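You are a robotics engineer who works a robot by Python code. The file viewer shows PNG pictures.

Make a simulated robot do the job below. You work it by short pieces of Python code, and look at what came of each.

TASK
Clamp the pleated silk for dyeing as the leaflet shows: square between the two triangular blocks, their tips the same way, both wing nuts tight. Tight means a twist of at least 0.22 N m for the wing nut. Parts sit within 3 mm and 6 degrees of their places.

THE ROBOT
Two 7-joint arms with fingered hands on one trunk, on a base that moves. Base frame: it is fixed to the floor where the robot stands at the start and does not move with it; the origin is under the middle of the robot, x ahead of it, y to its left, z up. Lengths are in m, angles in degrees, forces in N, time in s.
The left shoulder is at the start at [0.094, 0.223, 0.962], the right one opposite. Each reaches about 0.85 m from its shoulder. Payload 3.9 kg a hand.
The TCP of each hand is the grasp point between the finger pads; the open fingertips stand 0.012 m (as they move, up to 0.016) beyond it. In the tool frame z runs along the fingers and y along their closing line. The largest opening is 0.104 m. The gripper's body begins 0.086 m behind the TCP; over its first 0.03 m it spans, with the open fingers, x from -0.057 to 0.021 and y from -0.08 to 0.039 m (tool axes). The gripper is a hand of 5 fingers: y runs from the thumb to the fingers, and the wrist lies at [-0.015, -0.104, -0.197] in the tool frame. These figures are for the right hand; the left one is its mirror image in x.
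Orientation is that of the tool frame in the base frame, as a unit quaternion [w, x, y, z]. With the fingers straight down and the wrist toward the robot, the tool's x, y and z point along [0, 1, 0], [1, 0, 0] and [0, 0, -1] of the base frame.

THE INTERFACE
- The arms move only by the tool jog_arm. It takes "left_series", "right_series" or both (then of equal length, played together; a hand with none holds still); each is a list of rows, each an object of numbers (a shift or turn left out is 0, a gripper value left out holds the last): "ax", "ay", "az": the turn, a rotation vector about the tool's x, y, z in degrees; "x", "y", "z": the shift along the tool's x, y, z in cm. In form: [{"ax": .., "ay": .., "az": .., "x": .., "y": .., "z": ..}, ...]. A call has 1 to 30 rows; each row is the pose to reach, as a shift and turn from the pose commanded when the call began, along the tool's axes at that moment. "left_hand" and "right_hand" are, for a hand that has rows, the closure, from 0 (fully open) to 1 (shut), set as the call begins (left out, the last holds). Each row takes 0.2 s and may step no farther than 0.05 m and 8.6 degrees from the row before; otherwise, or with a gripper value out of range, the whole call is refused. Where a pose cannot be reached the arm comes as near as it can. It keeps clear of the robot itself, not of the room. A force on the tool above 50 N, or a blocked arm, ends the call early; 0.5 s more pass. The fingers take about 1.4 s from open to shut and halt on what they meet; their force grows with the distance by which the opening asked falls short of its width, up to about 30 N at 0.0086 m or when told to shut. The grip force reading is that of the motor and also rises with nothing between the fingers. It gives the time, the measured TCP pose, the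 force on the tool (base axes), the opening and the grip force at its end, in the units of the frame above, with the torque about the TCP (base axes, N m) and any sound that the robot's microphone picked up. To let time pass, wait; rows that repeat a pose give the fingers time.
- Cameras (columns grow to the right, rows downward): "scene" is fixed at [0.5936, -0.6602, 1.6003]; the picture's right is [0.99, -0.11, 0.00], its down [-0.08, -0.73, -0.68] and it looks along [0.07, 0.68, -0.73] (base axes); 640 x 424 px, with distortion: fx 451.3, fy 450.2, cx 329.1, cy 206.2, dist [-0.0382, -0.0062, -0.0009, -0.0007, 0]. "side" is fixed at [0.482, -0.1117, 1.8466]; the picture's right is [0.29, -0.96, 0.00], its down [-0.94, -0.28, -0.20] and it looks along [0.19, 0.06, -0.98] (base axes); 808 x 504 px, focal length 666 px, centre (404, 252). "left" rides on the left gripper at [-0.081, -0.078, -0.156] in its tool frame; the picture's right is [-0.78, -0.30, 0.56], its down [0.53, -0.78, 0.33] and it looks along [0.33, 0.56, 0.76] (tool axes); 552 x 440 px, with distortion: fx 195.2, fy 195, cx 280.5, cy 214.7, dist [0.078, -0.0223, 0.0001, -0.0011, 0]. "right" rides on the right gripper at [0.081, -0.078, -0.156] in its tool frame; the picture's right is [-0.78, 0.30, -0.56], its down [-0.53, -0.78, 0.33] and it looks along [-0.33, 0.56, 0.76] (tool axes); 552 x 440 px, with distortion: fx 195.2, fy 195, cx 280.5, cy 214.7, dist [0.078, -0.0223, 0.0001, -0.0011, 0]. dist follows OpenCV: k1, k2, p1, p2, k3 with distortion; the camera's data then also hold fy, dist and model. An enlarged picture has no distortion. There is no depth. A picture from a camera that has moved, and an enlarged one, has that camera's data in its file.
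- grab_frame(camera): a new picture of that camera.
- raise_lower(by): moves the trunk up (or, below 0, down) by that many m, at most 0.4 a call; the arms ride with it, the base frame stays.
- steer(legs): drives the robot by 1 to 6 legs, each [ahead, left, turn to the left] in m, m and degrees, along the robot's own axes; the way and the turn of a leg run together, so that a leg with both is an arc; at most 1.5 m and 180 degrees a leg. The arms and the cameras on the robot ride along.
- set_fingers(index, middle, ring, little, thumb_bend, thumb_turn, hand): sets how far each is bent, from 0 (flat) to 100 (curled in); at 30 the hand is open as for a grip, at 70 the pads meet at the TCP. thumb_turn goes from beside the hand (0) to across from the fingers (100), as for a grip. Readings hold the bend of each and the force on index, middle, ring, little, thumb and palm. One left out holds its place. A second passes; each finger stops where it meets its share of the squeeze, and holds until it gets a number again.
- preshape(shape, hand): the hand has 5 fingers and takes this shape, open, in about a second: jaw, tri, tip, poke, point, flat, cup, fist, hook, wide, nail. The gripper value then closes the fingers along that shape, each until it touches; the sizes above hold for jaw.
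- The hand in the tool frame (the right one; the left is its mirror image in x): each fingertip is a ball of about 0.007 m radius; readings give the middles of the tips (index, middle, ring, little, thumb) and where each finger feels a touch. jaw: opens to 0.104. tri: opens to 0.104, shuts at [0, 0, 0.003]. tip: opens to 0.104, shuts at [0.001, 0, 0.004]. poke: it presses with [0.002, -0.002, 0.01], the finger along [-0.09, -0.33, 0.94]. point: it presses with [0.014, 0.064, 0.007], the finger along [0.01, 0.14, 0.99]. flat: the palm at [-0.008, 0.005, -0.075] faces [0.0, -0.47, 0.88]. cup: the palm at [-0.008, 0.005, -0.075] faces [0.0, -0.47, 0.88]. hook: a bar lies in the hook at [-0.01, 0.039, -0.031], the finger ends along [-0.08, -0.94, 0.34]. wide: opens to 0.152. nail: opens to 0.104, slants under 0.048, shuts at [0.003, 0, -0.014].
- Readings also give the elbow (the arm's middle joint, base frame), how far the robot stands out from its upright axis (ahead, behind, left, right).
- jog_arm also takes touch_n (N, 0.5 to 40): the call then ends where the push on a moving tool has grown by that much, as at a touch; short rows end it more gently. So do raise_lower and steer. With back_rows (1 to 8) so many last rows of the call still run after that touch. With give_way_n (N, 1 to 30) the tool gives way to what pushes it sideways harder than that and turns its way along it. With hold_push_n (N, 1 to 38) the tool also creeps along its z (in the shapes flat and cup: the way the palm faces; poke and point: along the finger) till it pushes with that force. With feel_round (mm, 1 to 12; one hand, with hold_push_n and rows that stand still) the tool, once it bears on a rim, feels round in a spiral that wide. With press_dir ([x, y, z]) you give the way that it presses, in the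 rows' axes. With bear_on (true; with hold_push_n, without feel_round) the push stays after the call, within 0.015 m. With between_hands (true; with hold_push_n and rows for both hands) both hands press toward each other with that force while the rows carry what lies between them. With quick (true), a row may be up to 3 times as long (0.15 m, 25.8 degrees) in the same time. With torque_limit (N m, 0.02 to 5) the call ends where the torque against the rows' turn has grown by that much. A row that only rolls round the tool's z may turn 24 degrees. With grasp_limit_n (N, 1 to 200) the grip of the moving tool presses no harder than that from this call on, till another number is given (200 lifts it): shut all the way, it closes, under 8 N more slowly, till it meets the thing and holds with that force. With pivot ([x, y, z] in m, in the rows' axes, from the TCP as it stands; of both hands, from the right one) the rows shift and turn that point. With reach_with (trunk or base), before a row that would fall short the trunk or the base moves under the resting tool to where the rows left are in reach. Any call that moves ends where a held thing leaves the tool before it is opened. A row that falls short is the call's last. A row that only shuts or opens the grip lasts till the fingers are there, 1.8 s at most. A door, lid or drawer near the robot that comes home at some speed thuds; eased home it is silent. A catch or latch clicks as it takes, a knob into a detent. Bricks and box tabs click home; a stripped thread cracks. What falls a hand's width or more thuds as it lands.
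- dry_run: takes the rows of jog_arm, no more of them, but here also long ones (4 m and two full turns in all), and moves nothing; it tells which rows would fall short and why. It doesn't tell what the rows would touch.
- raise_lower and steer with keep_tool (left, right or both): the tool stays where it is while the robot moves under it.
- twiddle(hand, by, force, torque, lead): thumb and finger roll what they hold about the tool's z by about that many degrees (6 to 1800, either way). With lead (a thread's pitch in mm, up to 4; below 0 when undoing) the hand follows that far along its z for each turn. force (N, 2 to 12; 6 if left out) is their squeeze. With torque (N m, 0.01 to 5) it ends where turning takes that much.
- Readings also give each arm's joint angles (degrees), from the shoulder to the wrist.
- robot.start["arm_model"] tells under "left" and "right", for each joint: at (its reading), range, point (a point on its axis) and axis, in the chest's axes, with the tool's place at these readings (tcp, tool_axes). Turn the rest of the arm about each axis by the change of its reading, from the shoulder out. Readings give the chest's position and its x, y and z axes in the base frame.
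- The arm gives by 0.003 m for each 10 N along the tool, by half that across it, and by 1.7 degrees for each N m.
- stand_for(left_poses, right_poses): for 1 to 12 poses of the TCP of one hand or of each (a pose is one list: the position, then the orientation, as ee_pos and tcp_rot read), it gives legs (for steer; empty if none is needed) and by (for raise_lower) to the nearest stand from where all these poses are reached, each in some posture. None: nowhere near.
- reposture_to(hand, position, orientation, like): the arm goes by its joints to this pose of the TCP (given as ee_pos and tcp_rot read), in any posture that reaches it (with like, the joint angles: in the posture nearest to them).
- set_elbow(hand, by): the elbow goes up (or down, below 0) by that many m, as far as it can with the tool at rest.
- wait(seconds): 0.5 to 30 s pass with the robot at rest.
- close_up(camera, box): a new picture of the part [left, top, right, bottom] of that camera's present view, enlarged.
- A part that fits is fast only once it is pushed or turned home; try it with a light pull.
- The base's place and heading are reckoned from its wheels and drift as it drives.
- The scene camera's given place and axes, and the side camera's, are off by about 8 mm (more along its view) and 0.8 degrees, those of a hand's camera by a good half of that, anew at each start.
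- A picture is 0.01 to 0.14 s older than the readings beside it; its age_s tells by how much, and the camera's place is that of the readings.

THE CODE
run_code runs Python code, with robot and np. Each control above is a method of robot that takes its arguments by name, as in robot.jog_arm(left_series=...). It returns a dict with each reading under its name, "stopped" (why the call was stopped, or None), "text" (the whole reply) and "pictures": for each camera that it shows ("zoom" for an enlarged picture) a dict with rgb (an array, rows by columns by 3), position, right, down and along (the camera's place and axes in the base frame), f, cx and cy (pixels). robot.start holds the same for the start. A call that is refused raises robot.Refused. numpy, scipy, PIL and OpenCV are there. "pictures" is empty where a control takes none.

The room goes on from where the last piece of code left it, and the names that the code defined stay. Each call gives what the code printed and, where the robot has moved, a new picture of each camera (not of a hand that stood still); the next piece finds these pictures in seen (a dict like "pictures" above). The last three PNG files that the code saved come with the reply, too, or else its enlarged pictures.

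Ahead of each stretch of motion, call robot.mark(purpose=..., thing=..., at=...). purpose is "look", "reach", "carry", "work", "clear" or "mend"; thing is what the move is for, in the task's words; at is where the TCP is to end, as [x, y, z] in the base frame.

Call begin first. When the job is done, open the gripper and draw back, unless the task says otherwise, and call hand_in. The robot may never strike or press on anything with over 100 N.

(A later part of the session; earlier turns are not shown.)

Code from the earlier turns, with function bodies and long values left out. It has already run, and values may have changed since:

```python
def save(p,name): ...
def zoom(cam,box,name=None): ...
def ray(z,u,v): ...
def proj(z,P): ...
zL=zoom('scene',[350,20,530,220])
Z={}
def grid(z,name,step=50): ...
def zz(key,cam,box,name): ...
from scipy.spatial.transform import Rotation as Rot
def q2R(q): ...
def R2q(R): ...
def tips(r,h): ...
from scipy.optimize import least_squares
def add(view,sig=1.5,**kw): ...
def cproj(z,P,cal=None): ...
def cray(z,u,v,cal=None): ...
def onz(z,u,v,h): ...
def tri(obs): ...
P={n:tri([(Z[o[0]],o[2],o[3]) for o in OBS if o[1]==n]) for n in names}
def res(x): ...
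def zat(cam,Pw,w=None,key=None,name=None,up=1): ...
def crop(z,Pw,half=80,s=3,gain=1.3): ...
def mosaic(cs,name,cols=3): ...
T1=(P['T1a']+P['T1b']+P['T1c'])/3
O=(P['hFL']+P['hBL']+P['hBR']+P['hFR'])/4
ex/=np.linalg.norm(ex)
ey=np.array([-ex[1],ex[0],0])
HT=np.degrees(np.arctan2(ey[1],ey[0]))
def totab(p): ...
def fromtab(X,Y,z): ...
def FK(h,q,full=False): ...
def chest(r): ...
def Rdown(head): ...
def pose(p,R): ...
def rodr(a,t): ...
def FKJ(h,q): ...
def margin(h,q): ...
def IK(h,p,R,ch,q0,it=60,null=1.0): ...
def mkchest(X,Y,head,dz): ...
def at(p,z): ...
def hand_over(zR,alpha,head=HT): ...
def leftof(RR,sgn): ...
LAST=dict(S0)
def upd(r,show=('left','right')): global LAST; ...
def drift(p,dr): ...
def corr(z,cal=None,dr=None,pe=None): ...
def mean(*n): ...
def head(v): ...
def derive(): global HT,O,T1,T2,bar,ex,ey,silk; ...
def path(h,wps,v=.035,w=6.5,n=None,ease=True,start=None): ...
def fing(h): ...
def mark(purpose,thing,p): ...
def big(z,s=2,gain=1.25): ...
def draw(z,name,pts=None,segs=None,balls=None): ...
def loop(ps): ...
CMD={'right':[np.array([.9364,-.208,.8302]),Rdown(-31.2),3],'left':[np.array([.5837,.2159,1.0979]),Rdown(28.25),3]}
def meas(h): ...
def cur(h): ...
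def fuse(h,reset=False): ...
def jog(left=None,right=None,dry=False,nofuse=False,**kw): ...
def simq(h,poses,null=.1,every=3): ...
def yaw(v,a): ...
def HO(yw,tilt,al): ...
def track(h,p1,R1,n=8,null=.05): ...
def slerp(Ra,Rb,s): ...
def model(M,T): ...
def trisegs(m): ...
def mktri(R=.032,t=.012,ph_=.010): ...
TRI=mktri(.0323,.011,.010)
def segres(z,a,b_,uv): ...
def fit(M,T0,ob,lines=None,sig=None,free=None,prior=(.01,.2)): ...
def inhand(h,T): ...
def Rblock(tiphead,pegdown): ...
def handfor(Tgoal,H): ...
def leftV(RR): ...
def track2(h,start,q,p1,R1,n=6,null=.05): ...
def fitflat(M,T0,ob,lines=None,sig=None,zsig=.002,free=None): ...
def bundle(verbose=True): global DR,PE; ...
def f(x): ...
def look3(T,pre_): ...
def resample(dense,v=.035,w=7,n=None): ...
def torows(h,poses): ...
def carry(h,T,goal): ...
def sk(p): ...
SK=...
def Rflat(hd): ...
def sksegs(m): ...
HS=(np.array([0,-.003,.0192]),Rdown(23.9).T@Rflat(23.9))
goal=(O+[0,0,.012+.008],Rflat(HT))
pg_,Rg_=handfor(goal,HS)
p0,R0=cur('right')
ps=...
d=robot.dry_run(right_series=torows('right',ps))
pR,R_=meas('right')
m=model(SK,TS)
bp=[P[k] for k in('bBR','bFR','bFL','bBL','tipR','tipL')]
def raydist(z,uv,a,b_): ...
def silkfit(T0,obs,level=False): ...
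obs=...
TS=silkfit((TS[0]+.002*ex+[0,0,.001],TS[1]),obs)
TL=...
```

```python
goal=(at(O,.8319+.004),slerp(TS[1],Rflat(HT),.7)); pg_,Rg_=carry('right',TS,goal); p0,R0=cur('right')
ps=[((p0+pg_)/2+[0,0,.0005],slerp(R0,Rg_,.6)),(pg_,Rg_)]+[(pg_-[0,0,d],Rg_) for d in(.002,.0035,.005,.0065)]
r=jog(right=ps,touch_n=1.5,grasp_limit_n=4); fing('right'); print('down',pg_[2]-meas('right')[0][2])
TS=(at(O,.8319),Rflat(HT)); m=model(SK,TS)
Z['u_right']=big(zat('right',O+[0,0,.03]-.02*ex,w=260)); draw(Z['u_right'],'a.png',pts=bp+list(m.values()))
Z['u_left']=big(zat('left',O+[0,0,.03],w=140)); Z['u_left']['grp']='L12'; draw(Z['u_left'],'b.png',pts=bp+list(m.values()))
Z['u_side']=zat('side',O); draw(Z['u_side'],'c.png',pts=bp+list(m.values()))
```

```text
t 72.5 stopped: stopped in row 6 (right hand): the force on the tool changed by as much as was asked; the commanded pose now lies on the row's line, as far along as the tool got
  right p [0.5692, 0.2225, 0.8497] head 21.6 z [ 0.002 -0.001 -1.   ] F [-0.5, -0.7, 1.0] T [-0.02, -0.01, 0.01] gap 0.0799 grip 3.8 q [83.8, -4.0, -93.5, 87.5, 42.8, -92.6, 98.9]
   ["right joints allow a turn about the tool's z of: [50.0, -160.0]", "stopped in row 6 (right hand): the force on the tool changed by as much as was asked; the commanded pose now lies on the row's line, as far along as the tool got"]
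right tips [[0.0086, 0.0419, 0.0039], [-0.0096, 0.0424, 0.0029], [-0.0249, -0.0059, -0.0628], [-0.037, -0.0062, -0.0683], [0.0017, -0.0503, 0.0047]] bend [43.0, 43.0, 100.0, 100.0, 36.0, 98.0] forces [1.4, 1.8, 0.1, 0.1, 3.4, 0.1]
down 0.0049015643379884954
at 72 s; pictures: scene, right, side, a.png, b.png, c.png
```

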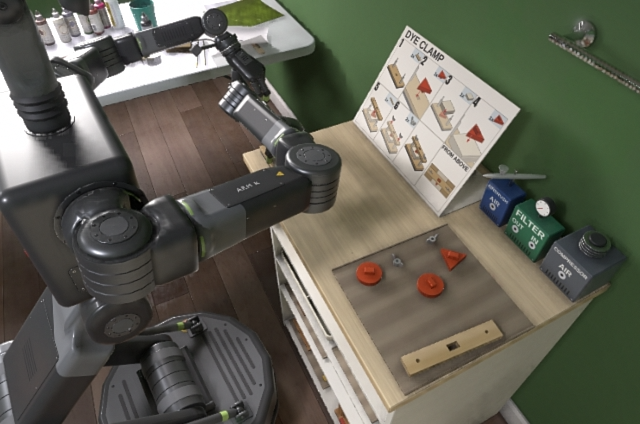

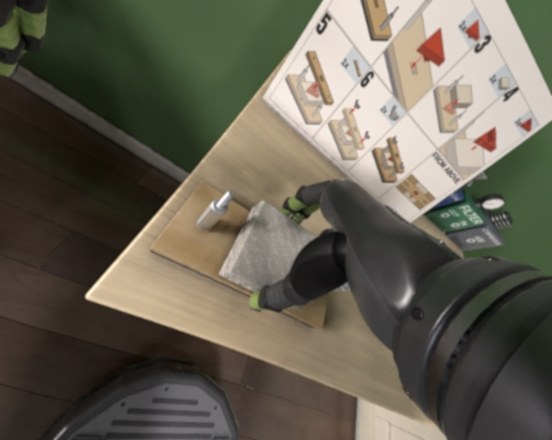

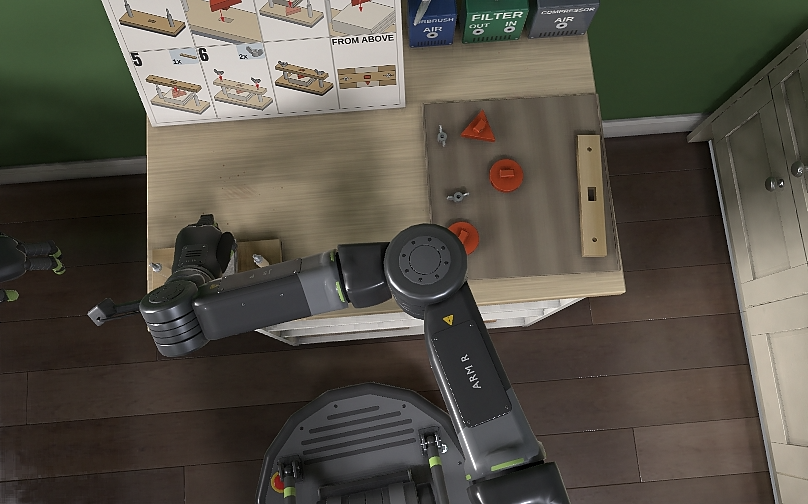

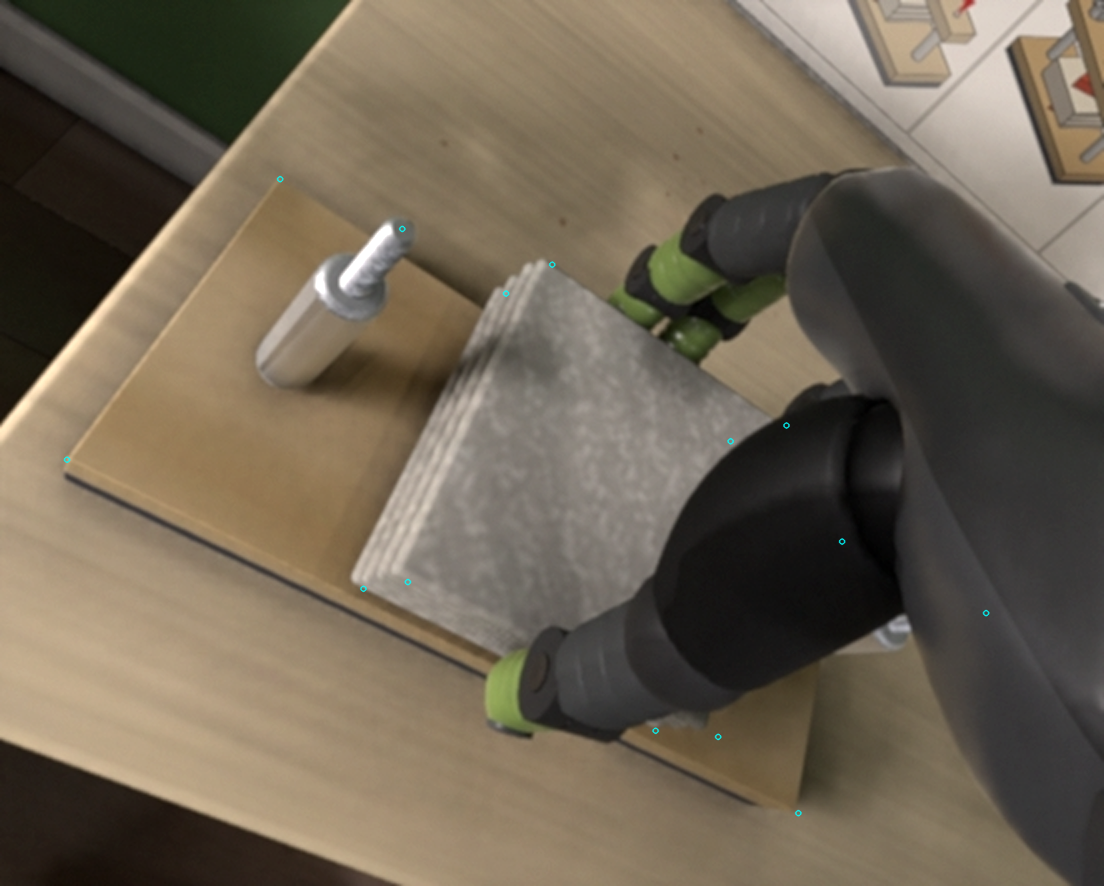

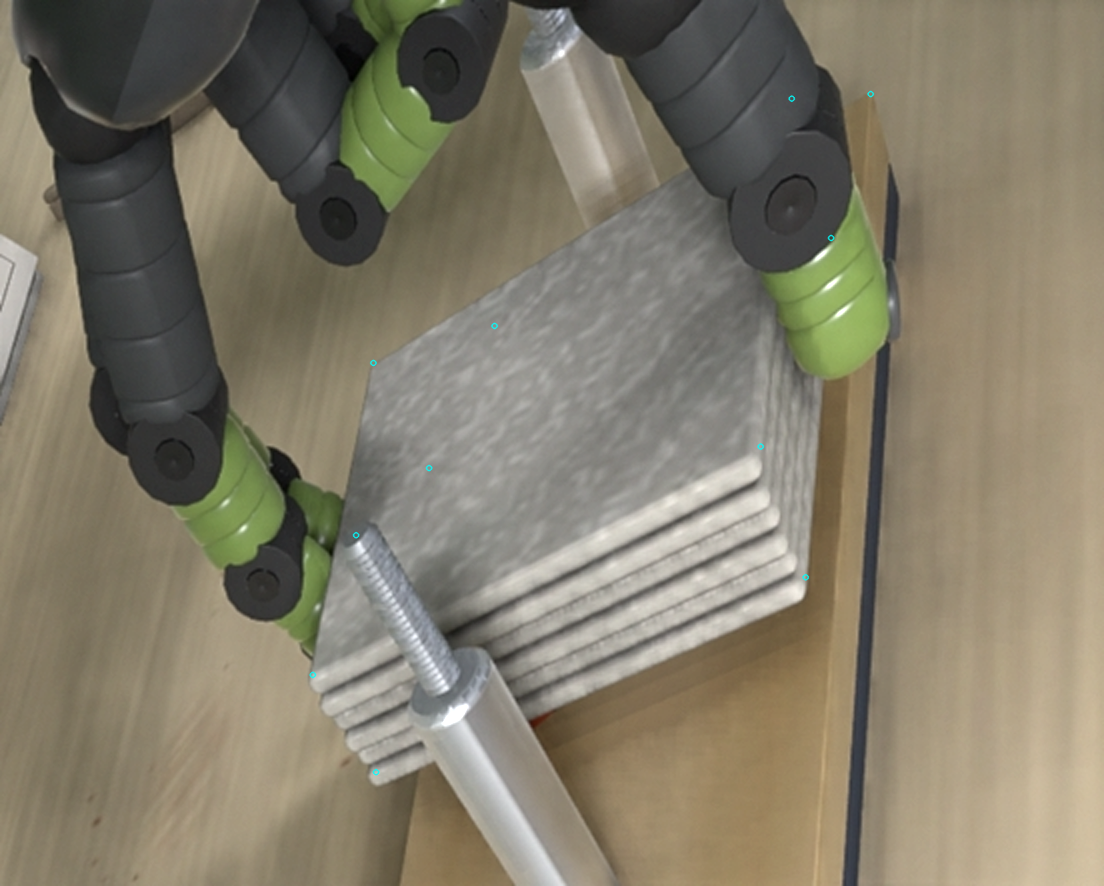

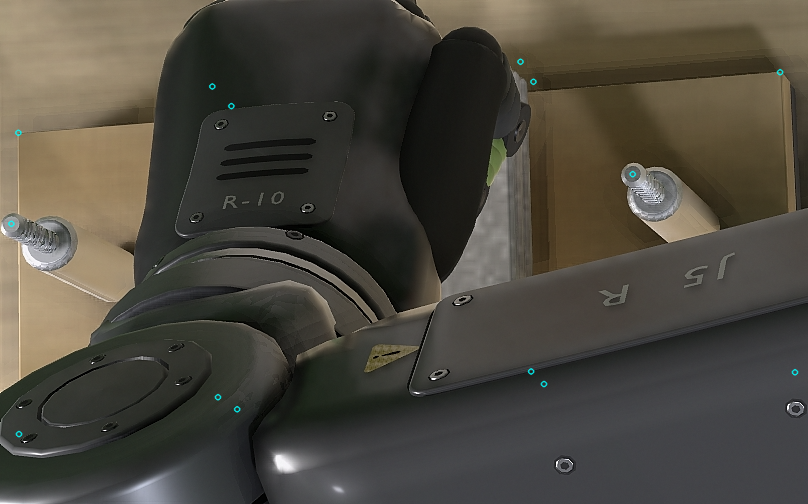

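```python
obs=[('u_right','tBL','tBR',(570,278)),('u_right','tBL','tBR',(760,410)),('u_right','bFL','bBL',(358,566)),('u_right','bFL','bBL',(480,318)),('u_right','bFL','bFR',(375,593)),('u_right','bFL','bFR',(490,650)),
('u_left','tBR','tFR',(390,359)),('u_left','tBR','tFR',(680,176)),('u_left','tBL','tBR',(365,400)),('u_left','tBL','tBR',(318,650)),('u_left','bBL','bFL',(400,778)),('u_left','bBL','bFL',(780,611)),('u_left','bFL','bFR',(806,580)),('u_left','bFL','bFR',(821,410)),
('u_side','bBR','bFR',(528,120)),('u_side','bBR','bFR',(532,260))]
TS=silkfit((at(O,.8319),Rflat(HT)),obs)
```

```text
silk [-0.0016  0.0004  0.8311] yaw -0.012659439287066476 tilt [0.14 0.39] shape [ 0.78 -0.13 -1.1  -0.16] sd [0.3  0.31 0.35] res [-0.6 -0.9  0.2  0.7 -0.6 -0.1 -0.6  0.1  1.8 -0.2 -0.6 -0.1 -0.1  0.7 -0.7  0. ]
at 72 s; pictures: none, as the robot has not moved
```

```python
p0,R0=cur('right'); d=.0015*ex-.0003*ey
r=jog(right=[(p0+.4*d+[0,0,.001],R0),(p0+d+[0,0,.001],R0),(p0+d,R0)])
Z['u_left']=big(zat('left',O+[0,0,.03],w=140)); Z['u_left']['grp']='L12'; draw(Z['u_left'],'b.png',pts=bp+list(m.values()))
Z['u_side']=zat('side',O); draw(Z['u_side'],'c.png',pts=bp+list(m.values()))
```

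```text
t 73.5 stopped: None
  right p [0.5695, 0.2198, 0.8503] head 21.6 z [ 0.001  0.002 -1.   ] F [0.2, -0.3, 0.2] T [0.0, 0.01, -0.02] gap 0.0799 grip 4.0 q [83.8, -3.5, -93.4, 88.3, 42.8, -92.8, 99.1]
    right meas-cmd mm [ 0.  -1.2  0.6] deg [-0.03  0.16  0.  ]
   ["right joints allow a turn about the tool's z of: [60.0, -160.0]"]
at 73 s; pictures: scene, side, b.png, c.png
```

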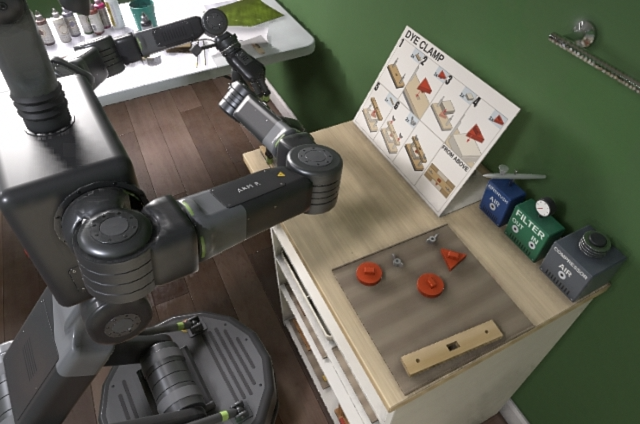

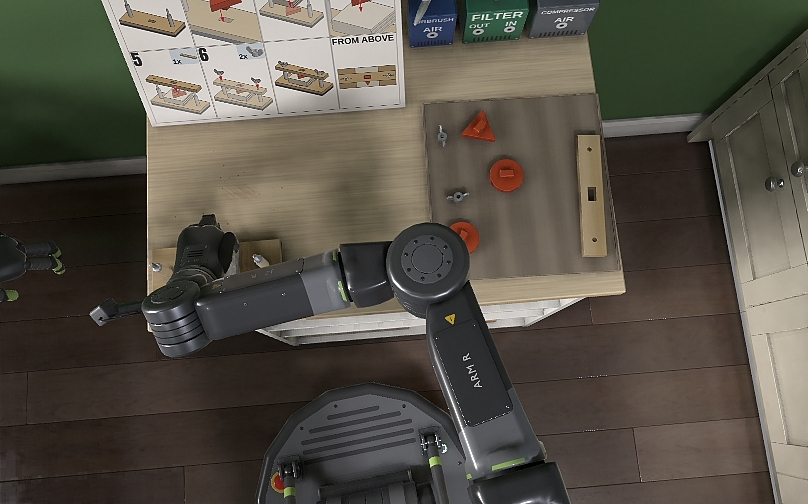

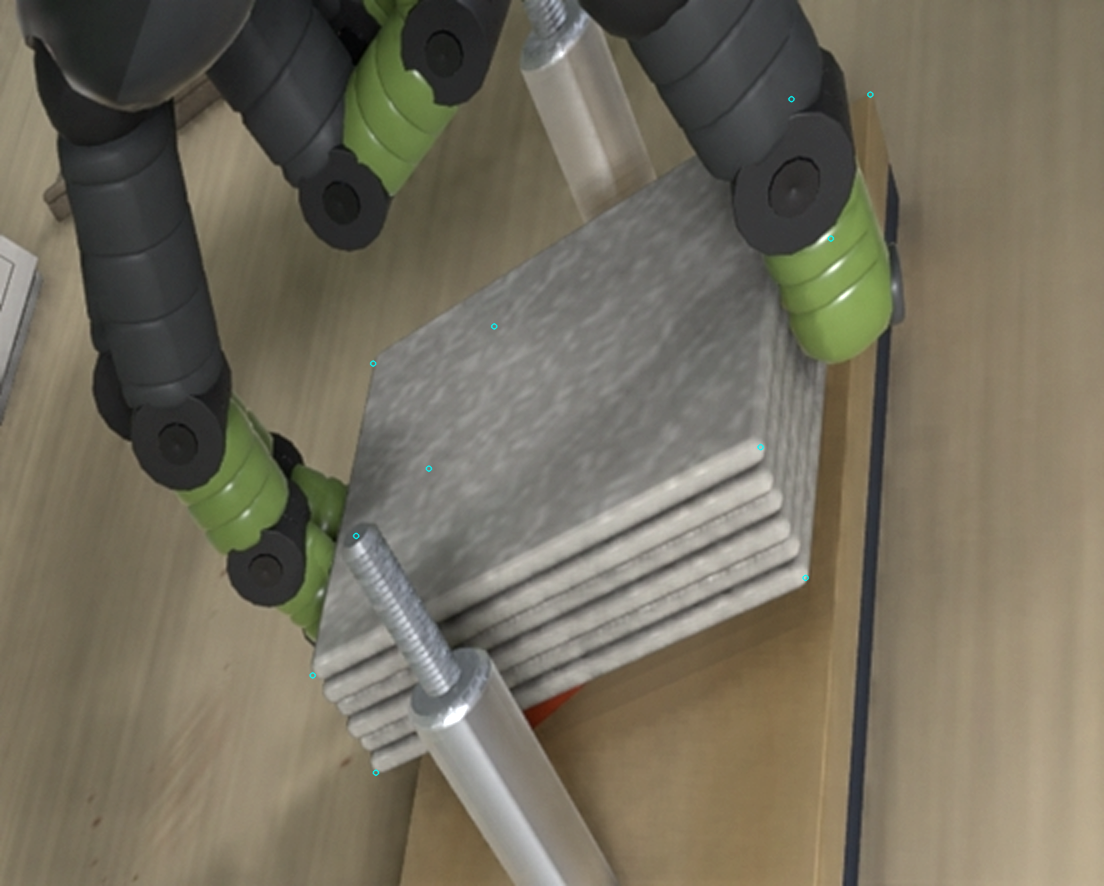

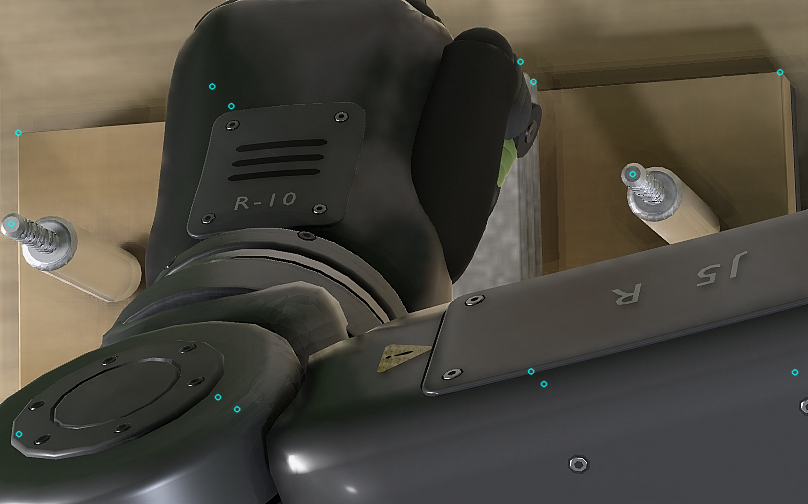

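```python
p0,R0=cur('right')
mark('clear','pleated silk',p0+[0,0,.06])
r=jog(right=[(p0,R0)],right_hand=0.0); fing('right')
hT1=head(T1-P['T1b']); R1=Rdown(hT1); p0,R0=cur('right')
ps=path('right',[(p0+[0,0,.045],R0),(fromtab(.07,.02,.945),slerp(R0,R1,.12)),(at(T1,.92)-.03*ex-.02*ey,slerp(R0,R1,.95)),(at(T1,.90),R1)],v=.04); print(len(ps))
print([totab(a).round(3).tolist() for a,_ in ps[:7]])
print('knuckle',totab(ps[-1][0]+R1@[0,.074,-.02]),totab(ps[-1][0]+R1@[.024,.06,-.07]),'cam',totab(ps[-1][0]+R1@[.081,-.078,-.156]))
sd_={**robot.start['pictures']['side'],'cam':'side'}
print('leaflet corners',totab(onz(sd_,405,106,.801)),totab(onz(sd_,152,126,.801)), totab(tri([(zL,489,189),(Z['l3_n'],0,0)])) if False else '')
d=robot.dry_run(right_series=torows('right',ps)); print(d['text'])
```

```text
t 78.6 stopped: None
  right p [0.5698, 0.2186, 0.8503] head 21.6 z [ 0.001  0.002 -1.   ] F [0.1, -0.2, 0.7] T [0.0, 0.01, -0.02] gap 0.0985 grip 0.0 q [83.8, -3.7, -93.4, 88.2, 42.8, -92.8, 99.1]
    right meas-cmd mm [ 0.3 -1.8  0.3] deg [-0.02  0.08  0.  ]
   ["right joints allow a turn about the tool's z of: [60.0, -160.0]"]
right tips [[0.0093, 0.0566, 0.0026], [-0.0071, 0.0595, 0.0044], [-0.0252, -0.0077, -0.0549], [-0.0369, -0.0076, -0.0619], [0.0018, -0.059, 0.0022]] bend [31.0, 30.0, 95.0, 96.0, 33.0, 97.0] forces [0.0, 0.1, 0.0, 0.1, 0.0, 0.0]
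16
[[-0.001, 0.003, 0.868], [0.0, 0.003, 0.9], [0.025, 0.009, 0.928], [0.06, 0.017, 0.944], [0.097, 0.029, 0.945], [0.133, 0.043, 0.944], [0.169, 0.057, 0.943]]
knuckle [0.3817 0.2521 0.92  ] [0.3746 0.2253 0.97  ] cam [0.4317 0.0873 1.056 ]
leaflet corners [0.3158 0.2549 0.801 ] [-0.1048  0.2538  0.801 ] 
every row is in reach
right fingertips at the last pose, as now bent (base frame): [[0.926, -0.056, 0.896], [0.942, -0.061, 0.895], [0.931, -0.129, 0.954], [0.942, -0.134, 0.961], [0.887, -0.166, 0.896]]
at 79 s; pictures: scene, right, side
```

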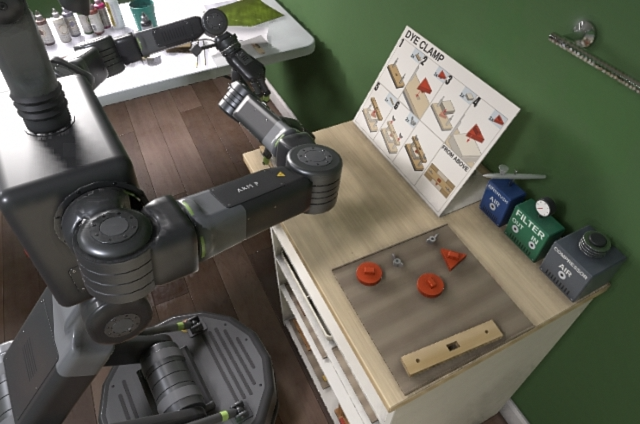

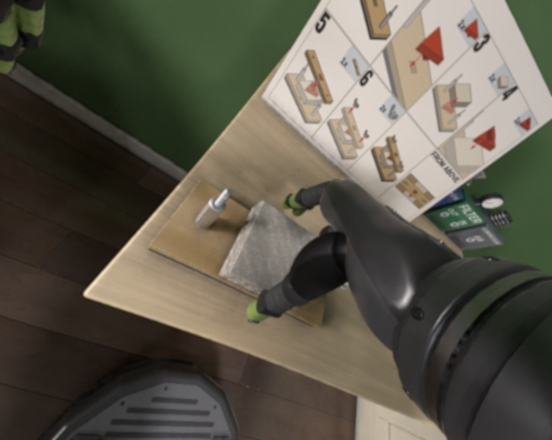

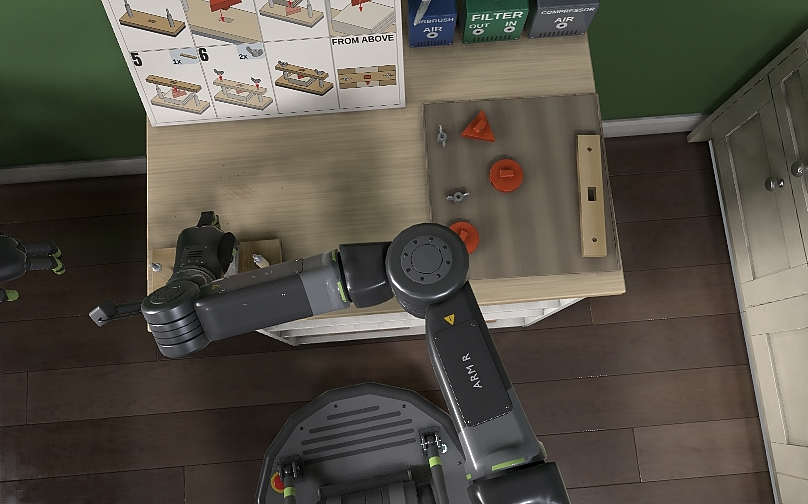

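```python
mark('reach','upper triangular block',at(T1,.83))
r=jog(right=ps)
upd(robot.preshape(shape='tip',hand='right'),['right']); fuse('right')
TU=(at(T1,T1[2]-.011),Rblock(hT1+180,False))
r=jog(right=path('right',[(at(T1,.853)+R1[:,1]*.002,R1)],v=.016),right_hand=0.72); fing('right')
m=model(TRI,TU); bl=tips(LAST,'right')[[0,4]]
Z['v_right']=big(zat('right',T1+[0,0,.012])); draw(Z['v_right'],'a.png',pts=[m[k] for k in m if k[:2]!='pb'],balls=bl)
Z['v_side']=zat('side',O); Z['v_scene']=zat('scene',O+[0,0,.03]); ms=model(SK,(at(O,.8319),Rflat(HT)))
draw(big(Z['v_side'],gain=1.1),'b.png',pts=list(ms.values())); draw(big(Z['v_scene']),'c.png',pts=list(ms.values()))
print({k:cproj(Z['v_right'],m[k]).round(0).tolist() for k in m})
```

```text
t 82.4 stopped: None
  right p [0.9096, -0.1139, 0.8979] head 66.7 z [-0.004  0.001 -1.   ] F [0.3, -0.3, -0.1] T [-0.04, 0.01, -0.03] gap 0.0985 grip 0.1 q [82.5, 53.3, -76.1, 71.0, 97.5, -57.7, -26.2]
    right meas-cmd mm [-3.  -2.2 -2.1] deg [ 0.05  0.22 -0.1 ]
   ["right joints allow a turn about the tool's z of: [160.0, -50.0]"]
t 83.3 stopped: None
  right p [0.9097, -0.1139, 0.8981] head 66.7 z [-0.004  0.001 -1.   ] F [-0.7, -0.5, 0.3] T [0.04, -0.02, 0.01] gap 0.0952 grip 0.1 q [82.6, 53.4, -76.1, 71.0, 97.4, -57.7, -26.1]
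    right meas-cmd mm [-2.1 -1.6 -1.4] deg [ 0.03  0.17 -0.07]
t 84.9 stopped: None
  right p [0.9125, -0.1104, 0.851] head 66.7 z [-0.004  0.001 -1.   ] F [-0.6, -0.2, 0.9] T [0.0, 0.04, -0.01] gap 0.0321 grip 3.7 q [78.6, 51.5, -77.7, 67.9, 98.4, -52.7, -29.3]
    right meas-cmd mm [-0.9 -0.5 -2. ] deg [ 0.05  0.22 -0.1 ]
   ["right joints allow a turn about the tool's z of: [160.0, -40.0]"]
right tips [[0.0007, 0.0224, 0.0047], [-0.0093, -0.0033, -0.0471], [-0.0249, -0.0071, -0.057], [-0.0362, -0.0085, -0.0635], [0.0004, -0.0245, 0.0028]] bend [57.0, 93.0, 95.0, 96.0, 57.0, 100.0] forces [0.0, 0.0, 0.0, 0.0, 0.1, 0.0]
{'ft': [304.0, 807.0], 'gt': [357.0, 798.0], 'fp': [703.0, 476.0], 'gp': [762.0, 457.0], 'fm': [261.0, 211.0], 'gm': [308.0, 180.0], 'pba': [558.0, 580.0], 'pta': [608.0, 550.0], 'pbb': [367.0, 472.0], 'ptb': [431.0, 447.0], 'pbc': [415.0, 359.0], 'ptc': [470.0, 351.0], 'pbd': [599.0, 468.0], 'ptd': [642.0, 453.0]}
at 85 s; pictures: scene, right, side, a.png, b.png, c.png
```

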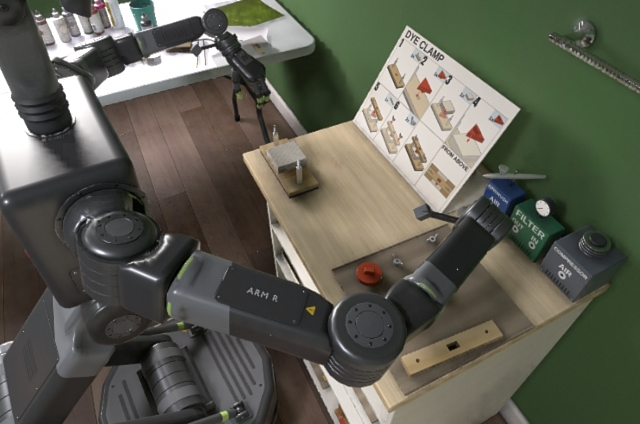

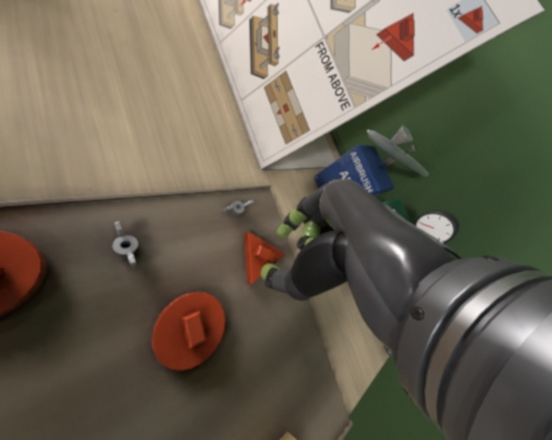

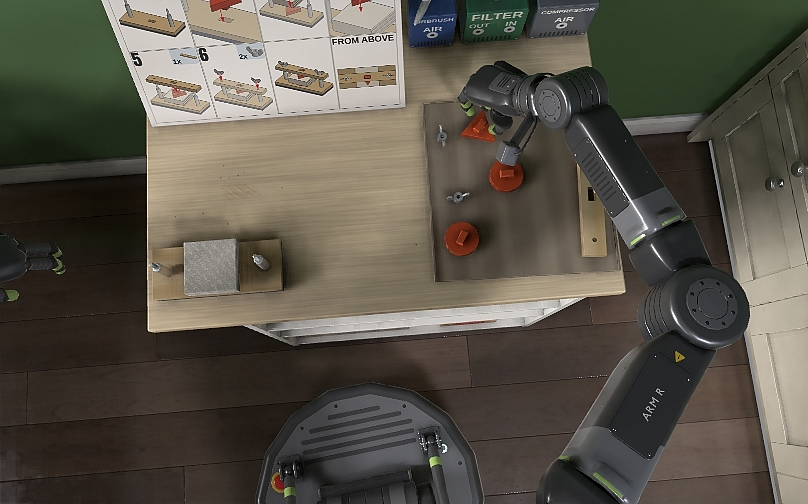

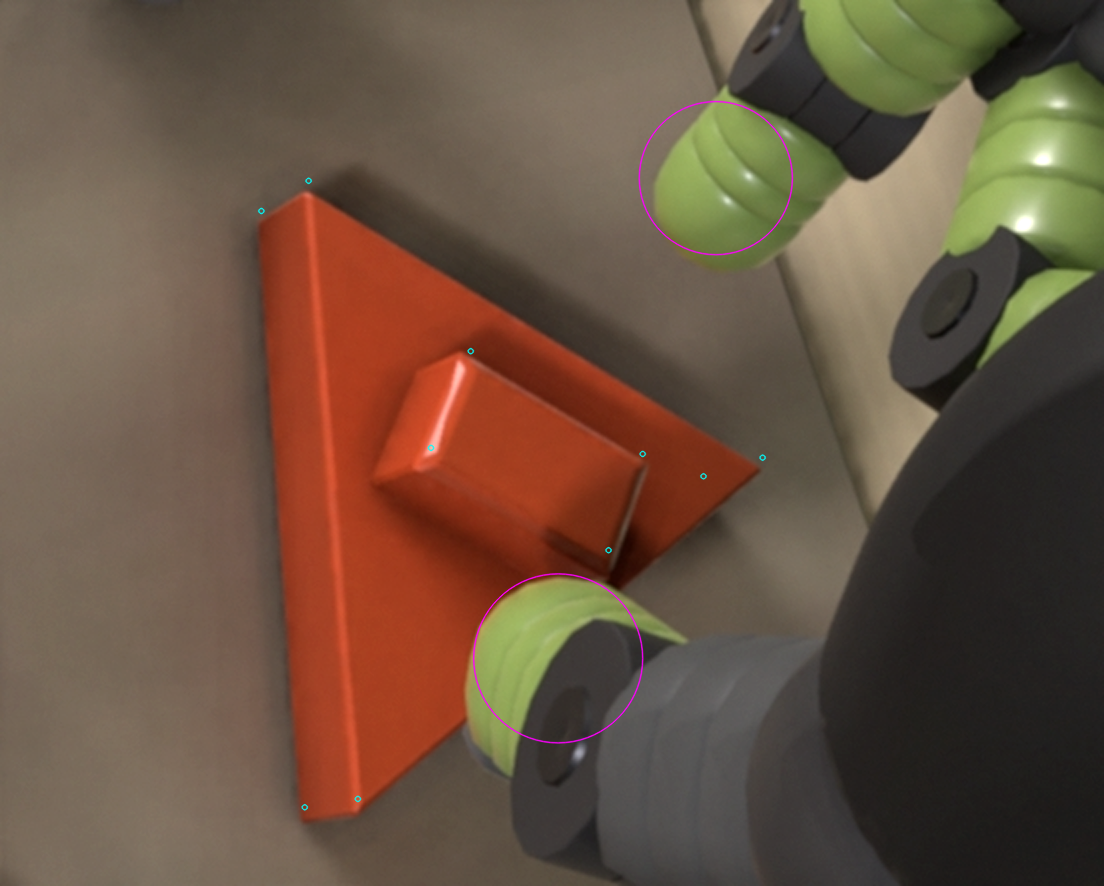

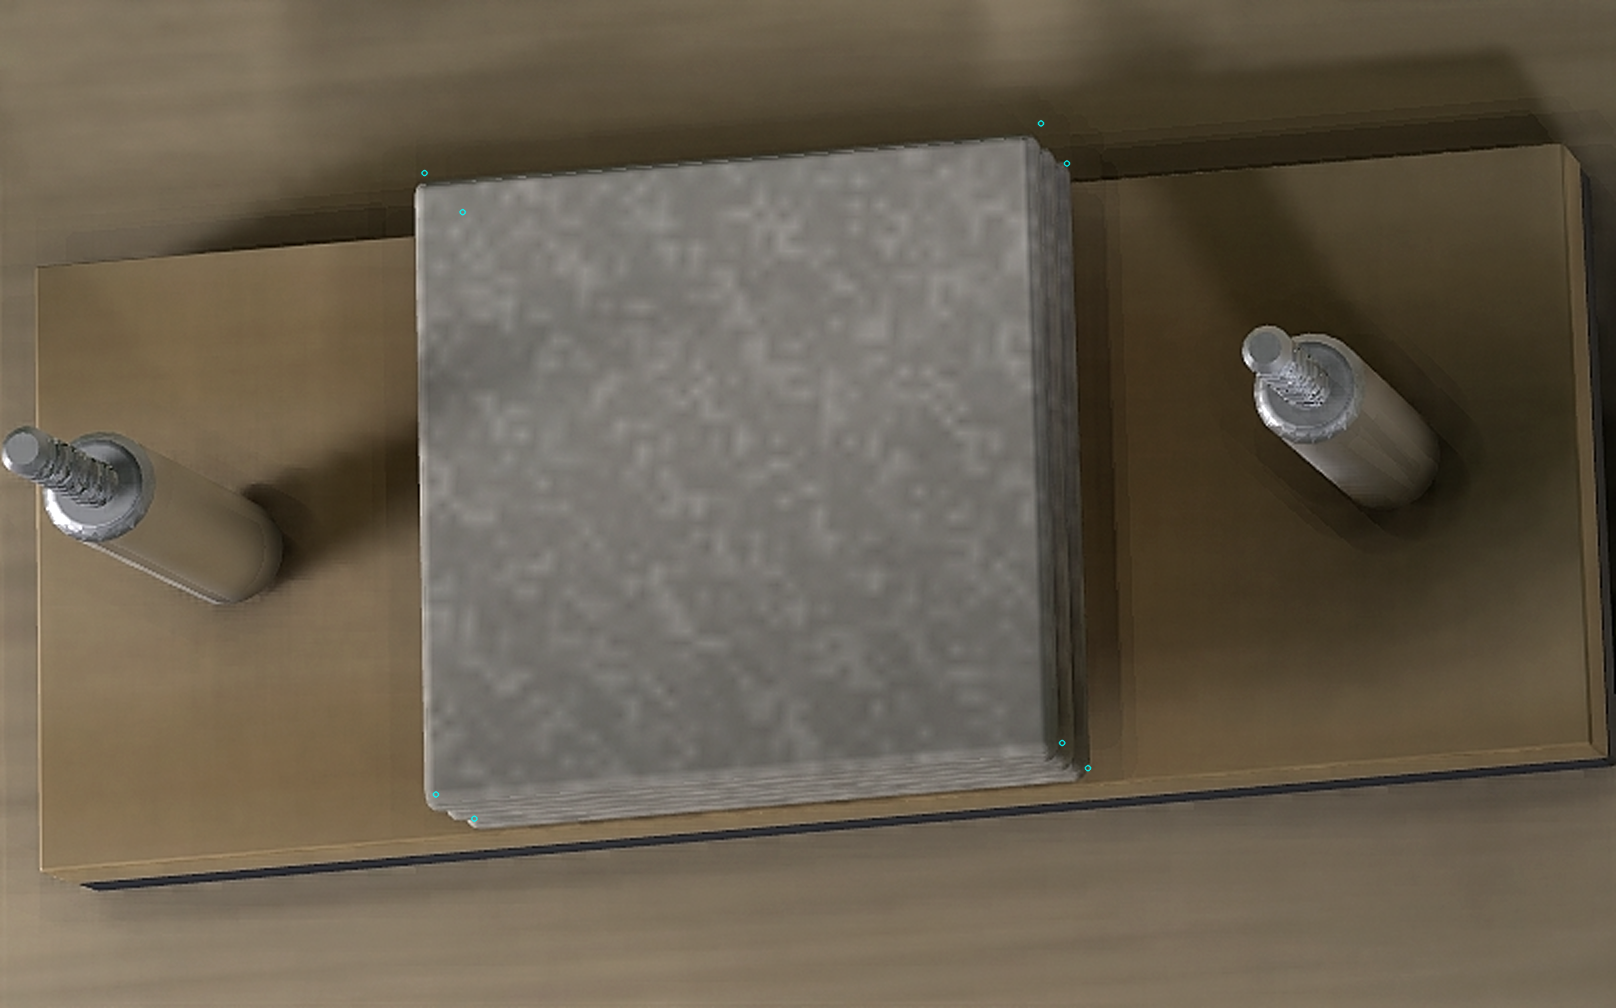

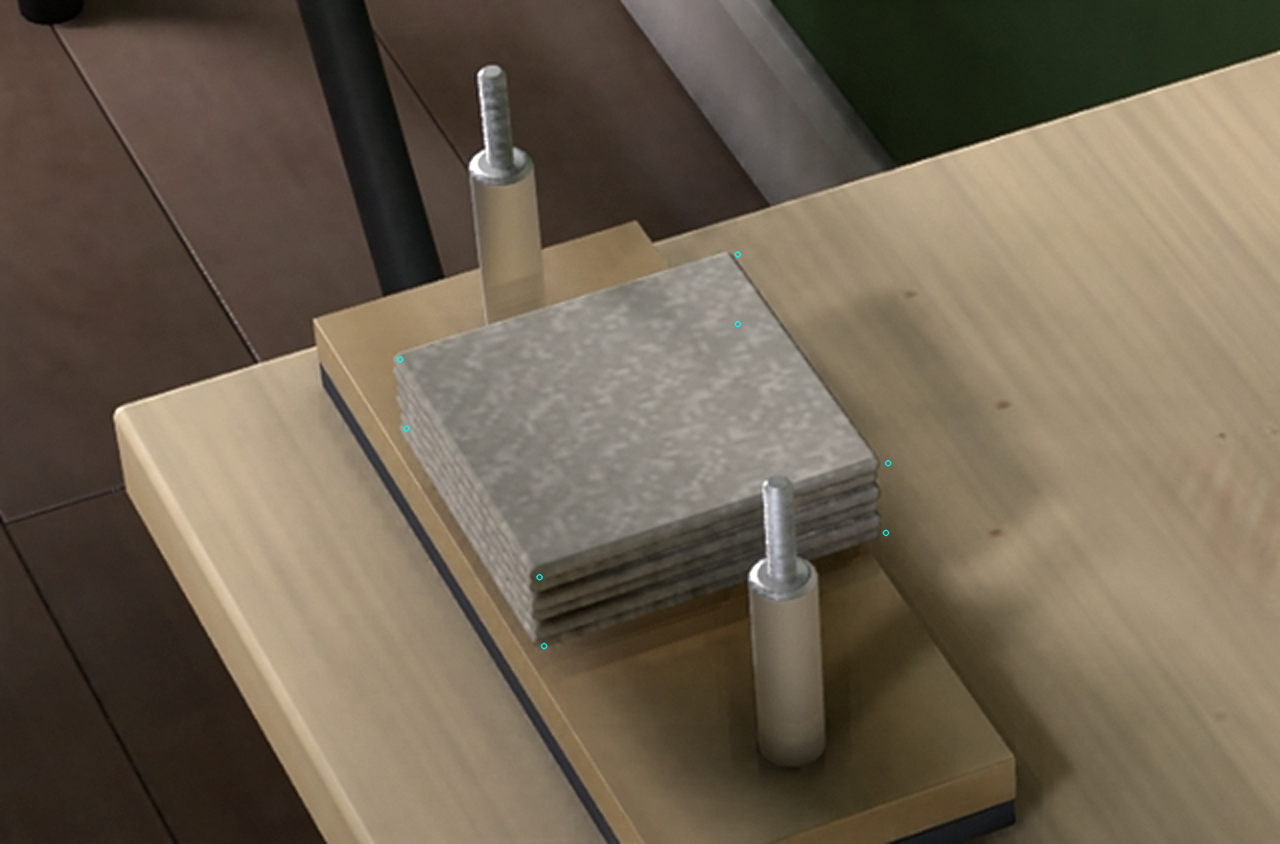

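```python
Z['v_side2']=big(Z['v_side']); Z['v_scene2']=big(Z['v_scene'])
obs=[('v_side2','tBL','tBR',(450,182)),('v_side2','tBL','tBR',(1000,139)),('v_side2','tBL','tFL',(416,220)),('v_side2','tBL','tFL',(425,770)),('v_side2','bFL','bFR',(500,825)),('v_side2','bFL','bFR',(1050,782)),('v_side2','bBR','bFR',(1071,200)),('v_side2','bBR','bFR',(1089,740)),
('v_scene2','tBL','tFL',(420,348)),('v_scene2','tBL','tFL',(710,257)),('v_scene2','tBL','tBR',(745,271)),('v_scene2','tBL','tBR',(865,443)),('v_scene2','bFL','bFR',(415,455)),('v_scene2','bFL','bFR',(525,628)),('v_scene2','bBR','bFR',(560,638)),('v_scene2','bBR','bFR',(740,582))]
TS=silkfit((at(O,.8319),Rflat(HT)),obs,level=True)
TU=fitflat(TRI,TU,{'v_right':dict(ft=(302,821),gt=(360,812),gp=(761,469),fm=(258,224),gm=(307,191),pbb=(373,482),pbc=(418,371))},sig={'v_right':3},zsig=.0008)
print(TU[0],head(TU[1][:,0])+180,'cmd',cur('right')[0],'meas',meas('right')[0])
```

```text
silk [-0.0004 -0.0015  0.8327] yaw -0.19737672502094483 tilt [ 0.   -0.01] shape [ 0.02 -0.25 -0.04 -0.33] sd [0.12 0.22 0.33] res [-0.5 -0.3  0.5  0.1 -0.5 -0.3  0.4  0.9 -1.1  0.2  1.1 -0.4  0.9 -0.2 -1.9  0.2]
fit d mm [ 0.1  -1.12 -0.04] deg [-0.   -0.    0.09] sd [0.3  0.16 0.57] [0.01 0.01 0.24] offs [] rms 0.63 max 1.7
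[ 0.9127 -0.1128  0.8069] 66.67001275577917 cmd [ 0.9132 -0.11    0.8525] meas [ 0.9125 -0.1104  0.851 ]
at 85 s; pictures: none, as the robot has not moved
```

```python
CMD['right'][0]=cur('right')[0]+.7*(meas('right')[0]-cur('right')[0])
R1=Rdown(head(TU[1][:,0])+180); g=at(TU[0],.8179+.0125)+R1[:,1]*.0022-R1[:,0]*.0002
r=jog(right=path('right',[(g,R1)],v=.012))
r=jog(right=[cur('right')]*2,right_hand=1.0,grasp_limit_n=8); fing('right'); print(r.get('right_touch'))
m=model(TRI,TU); bl=tips(LAST,'right')[[0,4]]
Z['w_right']=big(zat('right',T1+[0,0,.004])); draw(Z['w_right'],'a.png',pts=[m[k] for k in m if k[:2]!='pb'],balls=bl)
print({k:cproj(Z['w_right'],m[k]).round(0).tolist() for k in m})
```

```text
t 86.0 stopped: None
  right p [0.9153, -0.1114, 0.8327] head 66.6 z [ 0.004 -0.001 -1.   ] F [0.3, 0.7, -0.3] T [-0.01, -0.02, 0.01] gap 0.0305 grip 0.1 q [76.6, 50.9, -77.5, 66.7, 98.0, -50.6, -30.6]
    right meas-cmd mm [ 1.6 -0.5  2.3] deg [-0.05 -0.22  0.1 ]
   ["right joints allow a turn about the tool's z of: [150.0, -40.0]"]
t 87.7 stopped: None
  right p [0.9145, -0.1118, 0.8327] head 66.6 z [ 0.004  0.001 -1.   ] F [0.4, -0.4, 1.8] T [0.0, 0.02, 0.04] gap 0.0063 grip 5.6 q [76.6, 50.9, -77.5, 66.7, 98.0, -50.7, -30.5]
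    right meas-cmd mm [ 0.4 -0.8  1.7] deg [-0.15 -0.15  0.07]
   ["right joints allow a turn about the tool's z of: [150.0, -40.0]"]
right tips [[0.0012, 0.0063, 0.0038], [-0.0078, -0.0036, -0.0506], [-0.0235, -0.0066, -0.0581], [-0.0357, -0.008, -0.0646], [0.0005, -0.013, 0.003]] bend [69.0, 95.0, 97.0, 98.0, 65.0, 100.0] forces [5.7, 0.0, 0.0, 0.0, 5.6, 0.0]
[[0.0002, 0.0023, 0.0068], None, None, None, [0.0, -0.0086, 0.0059]]
{'ft': [335.0, 832.0], 'gt': [397.0, 823.0], 'fp': [749.0, 475.0], 'gp': [816.0, 454.0], 'fm': [281.0, 189.0], 'gm': [335.0, 155.0], 'pba': [605.0, 586.0], 'pta': [663.0, 553.0], 'pbb': [403.0, 469.0], 'ptb': [474.0, 442.0], 'pbc': [451.0, 348.0], 'ptc': [515.0, 338.0], 'pbd': [646.0, 465.0], 'ptd': [697.0, 449.0]}
at 88 s; pictures: scene, right, side, a.png
```

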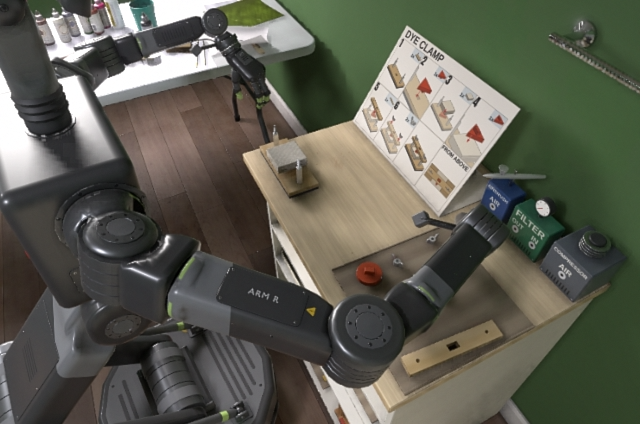

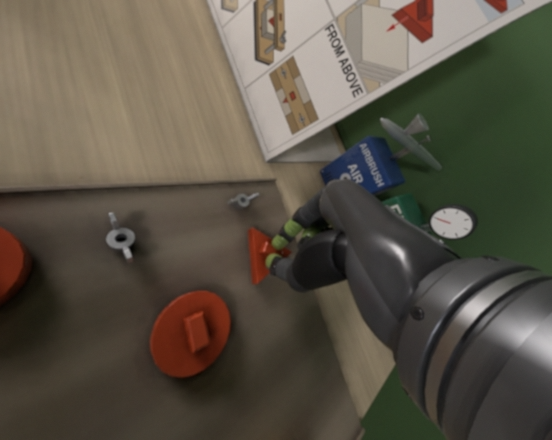

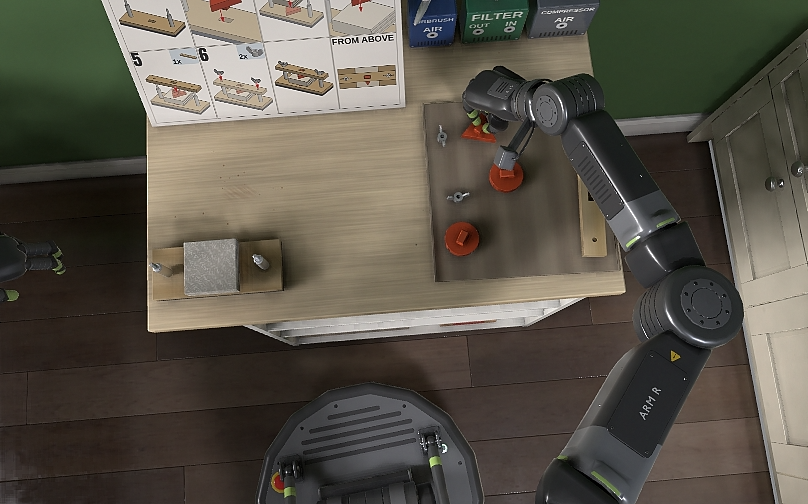

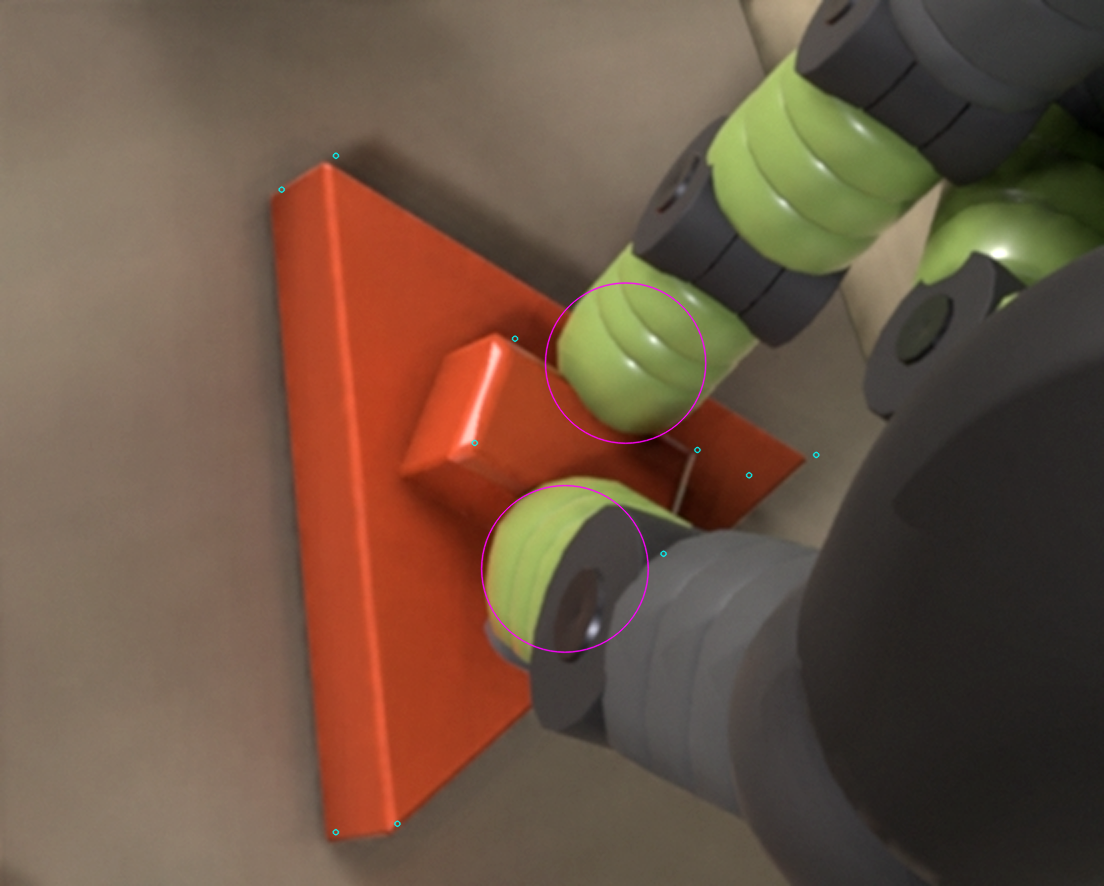

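```python
p0,R0=cur('right'); mark('mend','upper triangular block',p0-[0,0,.003])
r=jog(right=[(p0,R0),(p0-[0,0,.0015],R0),(p0-[0,0,.003],R0)],right_hand=0.82); fing('right')
r=jog(right=[cur('right')]*2,right_hand=1.0,grasp_limit_n=9); fing('right'); print(r.get('right_touch'),r.get('right_mean force'))
m=model(TRI,TU); bl=tips(LAST,'right')[[0,4]]
Z['w_right']=big(zat('right',T1+[0,0,.004])); draw(Z['w_right'],'a.png',pts=[m[k] for k in m if k[:2]!='pb'],balls=bl)
print({k:cproj(Z['w_right'],m[k]).round(0).tolist() for k in m})
```

```text
t 89.4 stopped: None
  right p [0.9151, -0.1115, 0.8309] head 66.6 z [ 0.004  0.001 -1.   ] F [0.2, -0.1, 2.8] T [-0.07, 0.02, -0.01] gap 0.0214 grip 0.0 q [76.3, 50.7, -77.4, 66.5, 98.0, -50.4, -30.8]
    right meas-cmd mm [ 0.9 -0.3  2.5] deg [-0.11 -0.11  0.06]
   ["right joints allow a turn about the tool's z of: [150.0, -40.0]"]
right tips [[0.0, 0.0159, 0.0029], [-0.008, -0.0043, -0.0466], [-0.0256, -0.0065, -0.0557], [-0.0361, -0.0077, -0.0621], [-0.0003, -0.0172, 0.0034]] bend [63.0, 93.0, 95.0, 96.0, 62.0, 100.0] forces [0.0, 0.0, 0.1, 0.1, 2.2, 0.0]
t 91.1 stopped: None
  right p [0.9149, -0.1113, 0.8311] head 66.6 z [ 0.004  0.001 -1.   ] F [-0.5, 0.2, 3.5] T [-0.03, 0.02, 0.01] gap 0.0061 grip 8.5 q [76.3, 50.7, -77.4, 66.4, 98.1, -50.4, -30.8]
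    right meas-cmd mm [ 0.5 -0.   2.1] deg [-0.08 -0.08  0.04]
   ["right joints allow a turn about the tool's z of: [150.0, -40.0]"]
right tips [[0.0012, 0.0085, 0.0041], [-0.0088, -0.0032, -0.0526], [-0.0253, -0.0064, -0.0609], [-0.0363, -0.0072, -0.0661], [-0.0005, -0.014, 0.0033]] bend [68.0, 97.0, 99.0, 99.0, 66.0, 100.0] forces [8.0, 0.0, 0.0, 0.0, 8.5, 0.0]
[[0.001, 0.0035, 0.0045], None, None, None, [0.0001, -0.0098, 0.0046]] [0.11, -0.73, 2.89]
{'ft': [334.0, 834.0], 'gt': [396.0, 825.0], 'fp': [748.0, 475.0], 'gp': [816.0, 455.0], 'fm': [279.0, 188.0], 'gm': [334.0, 154.0], 'pba': [605.0, 587.0], 'pta': [663.0, 554.0], 'pbb': [402.0, 469.0], 'ptb': [474.0, 442.0], 'pbc': [450.0, 348.0], 'ptc': [514.0, 337.0], 'pbd': [646.0, 466.0], 'ptd': [697.0, 450.0]}
at 91 s; pictures: scene, side, a.png
```

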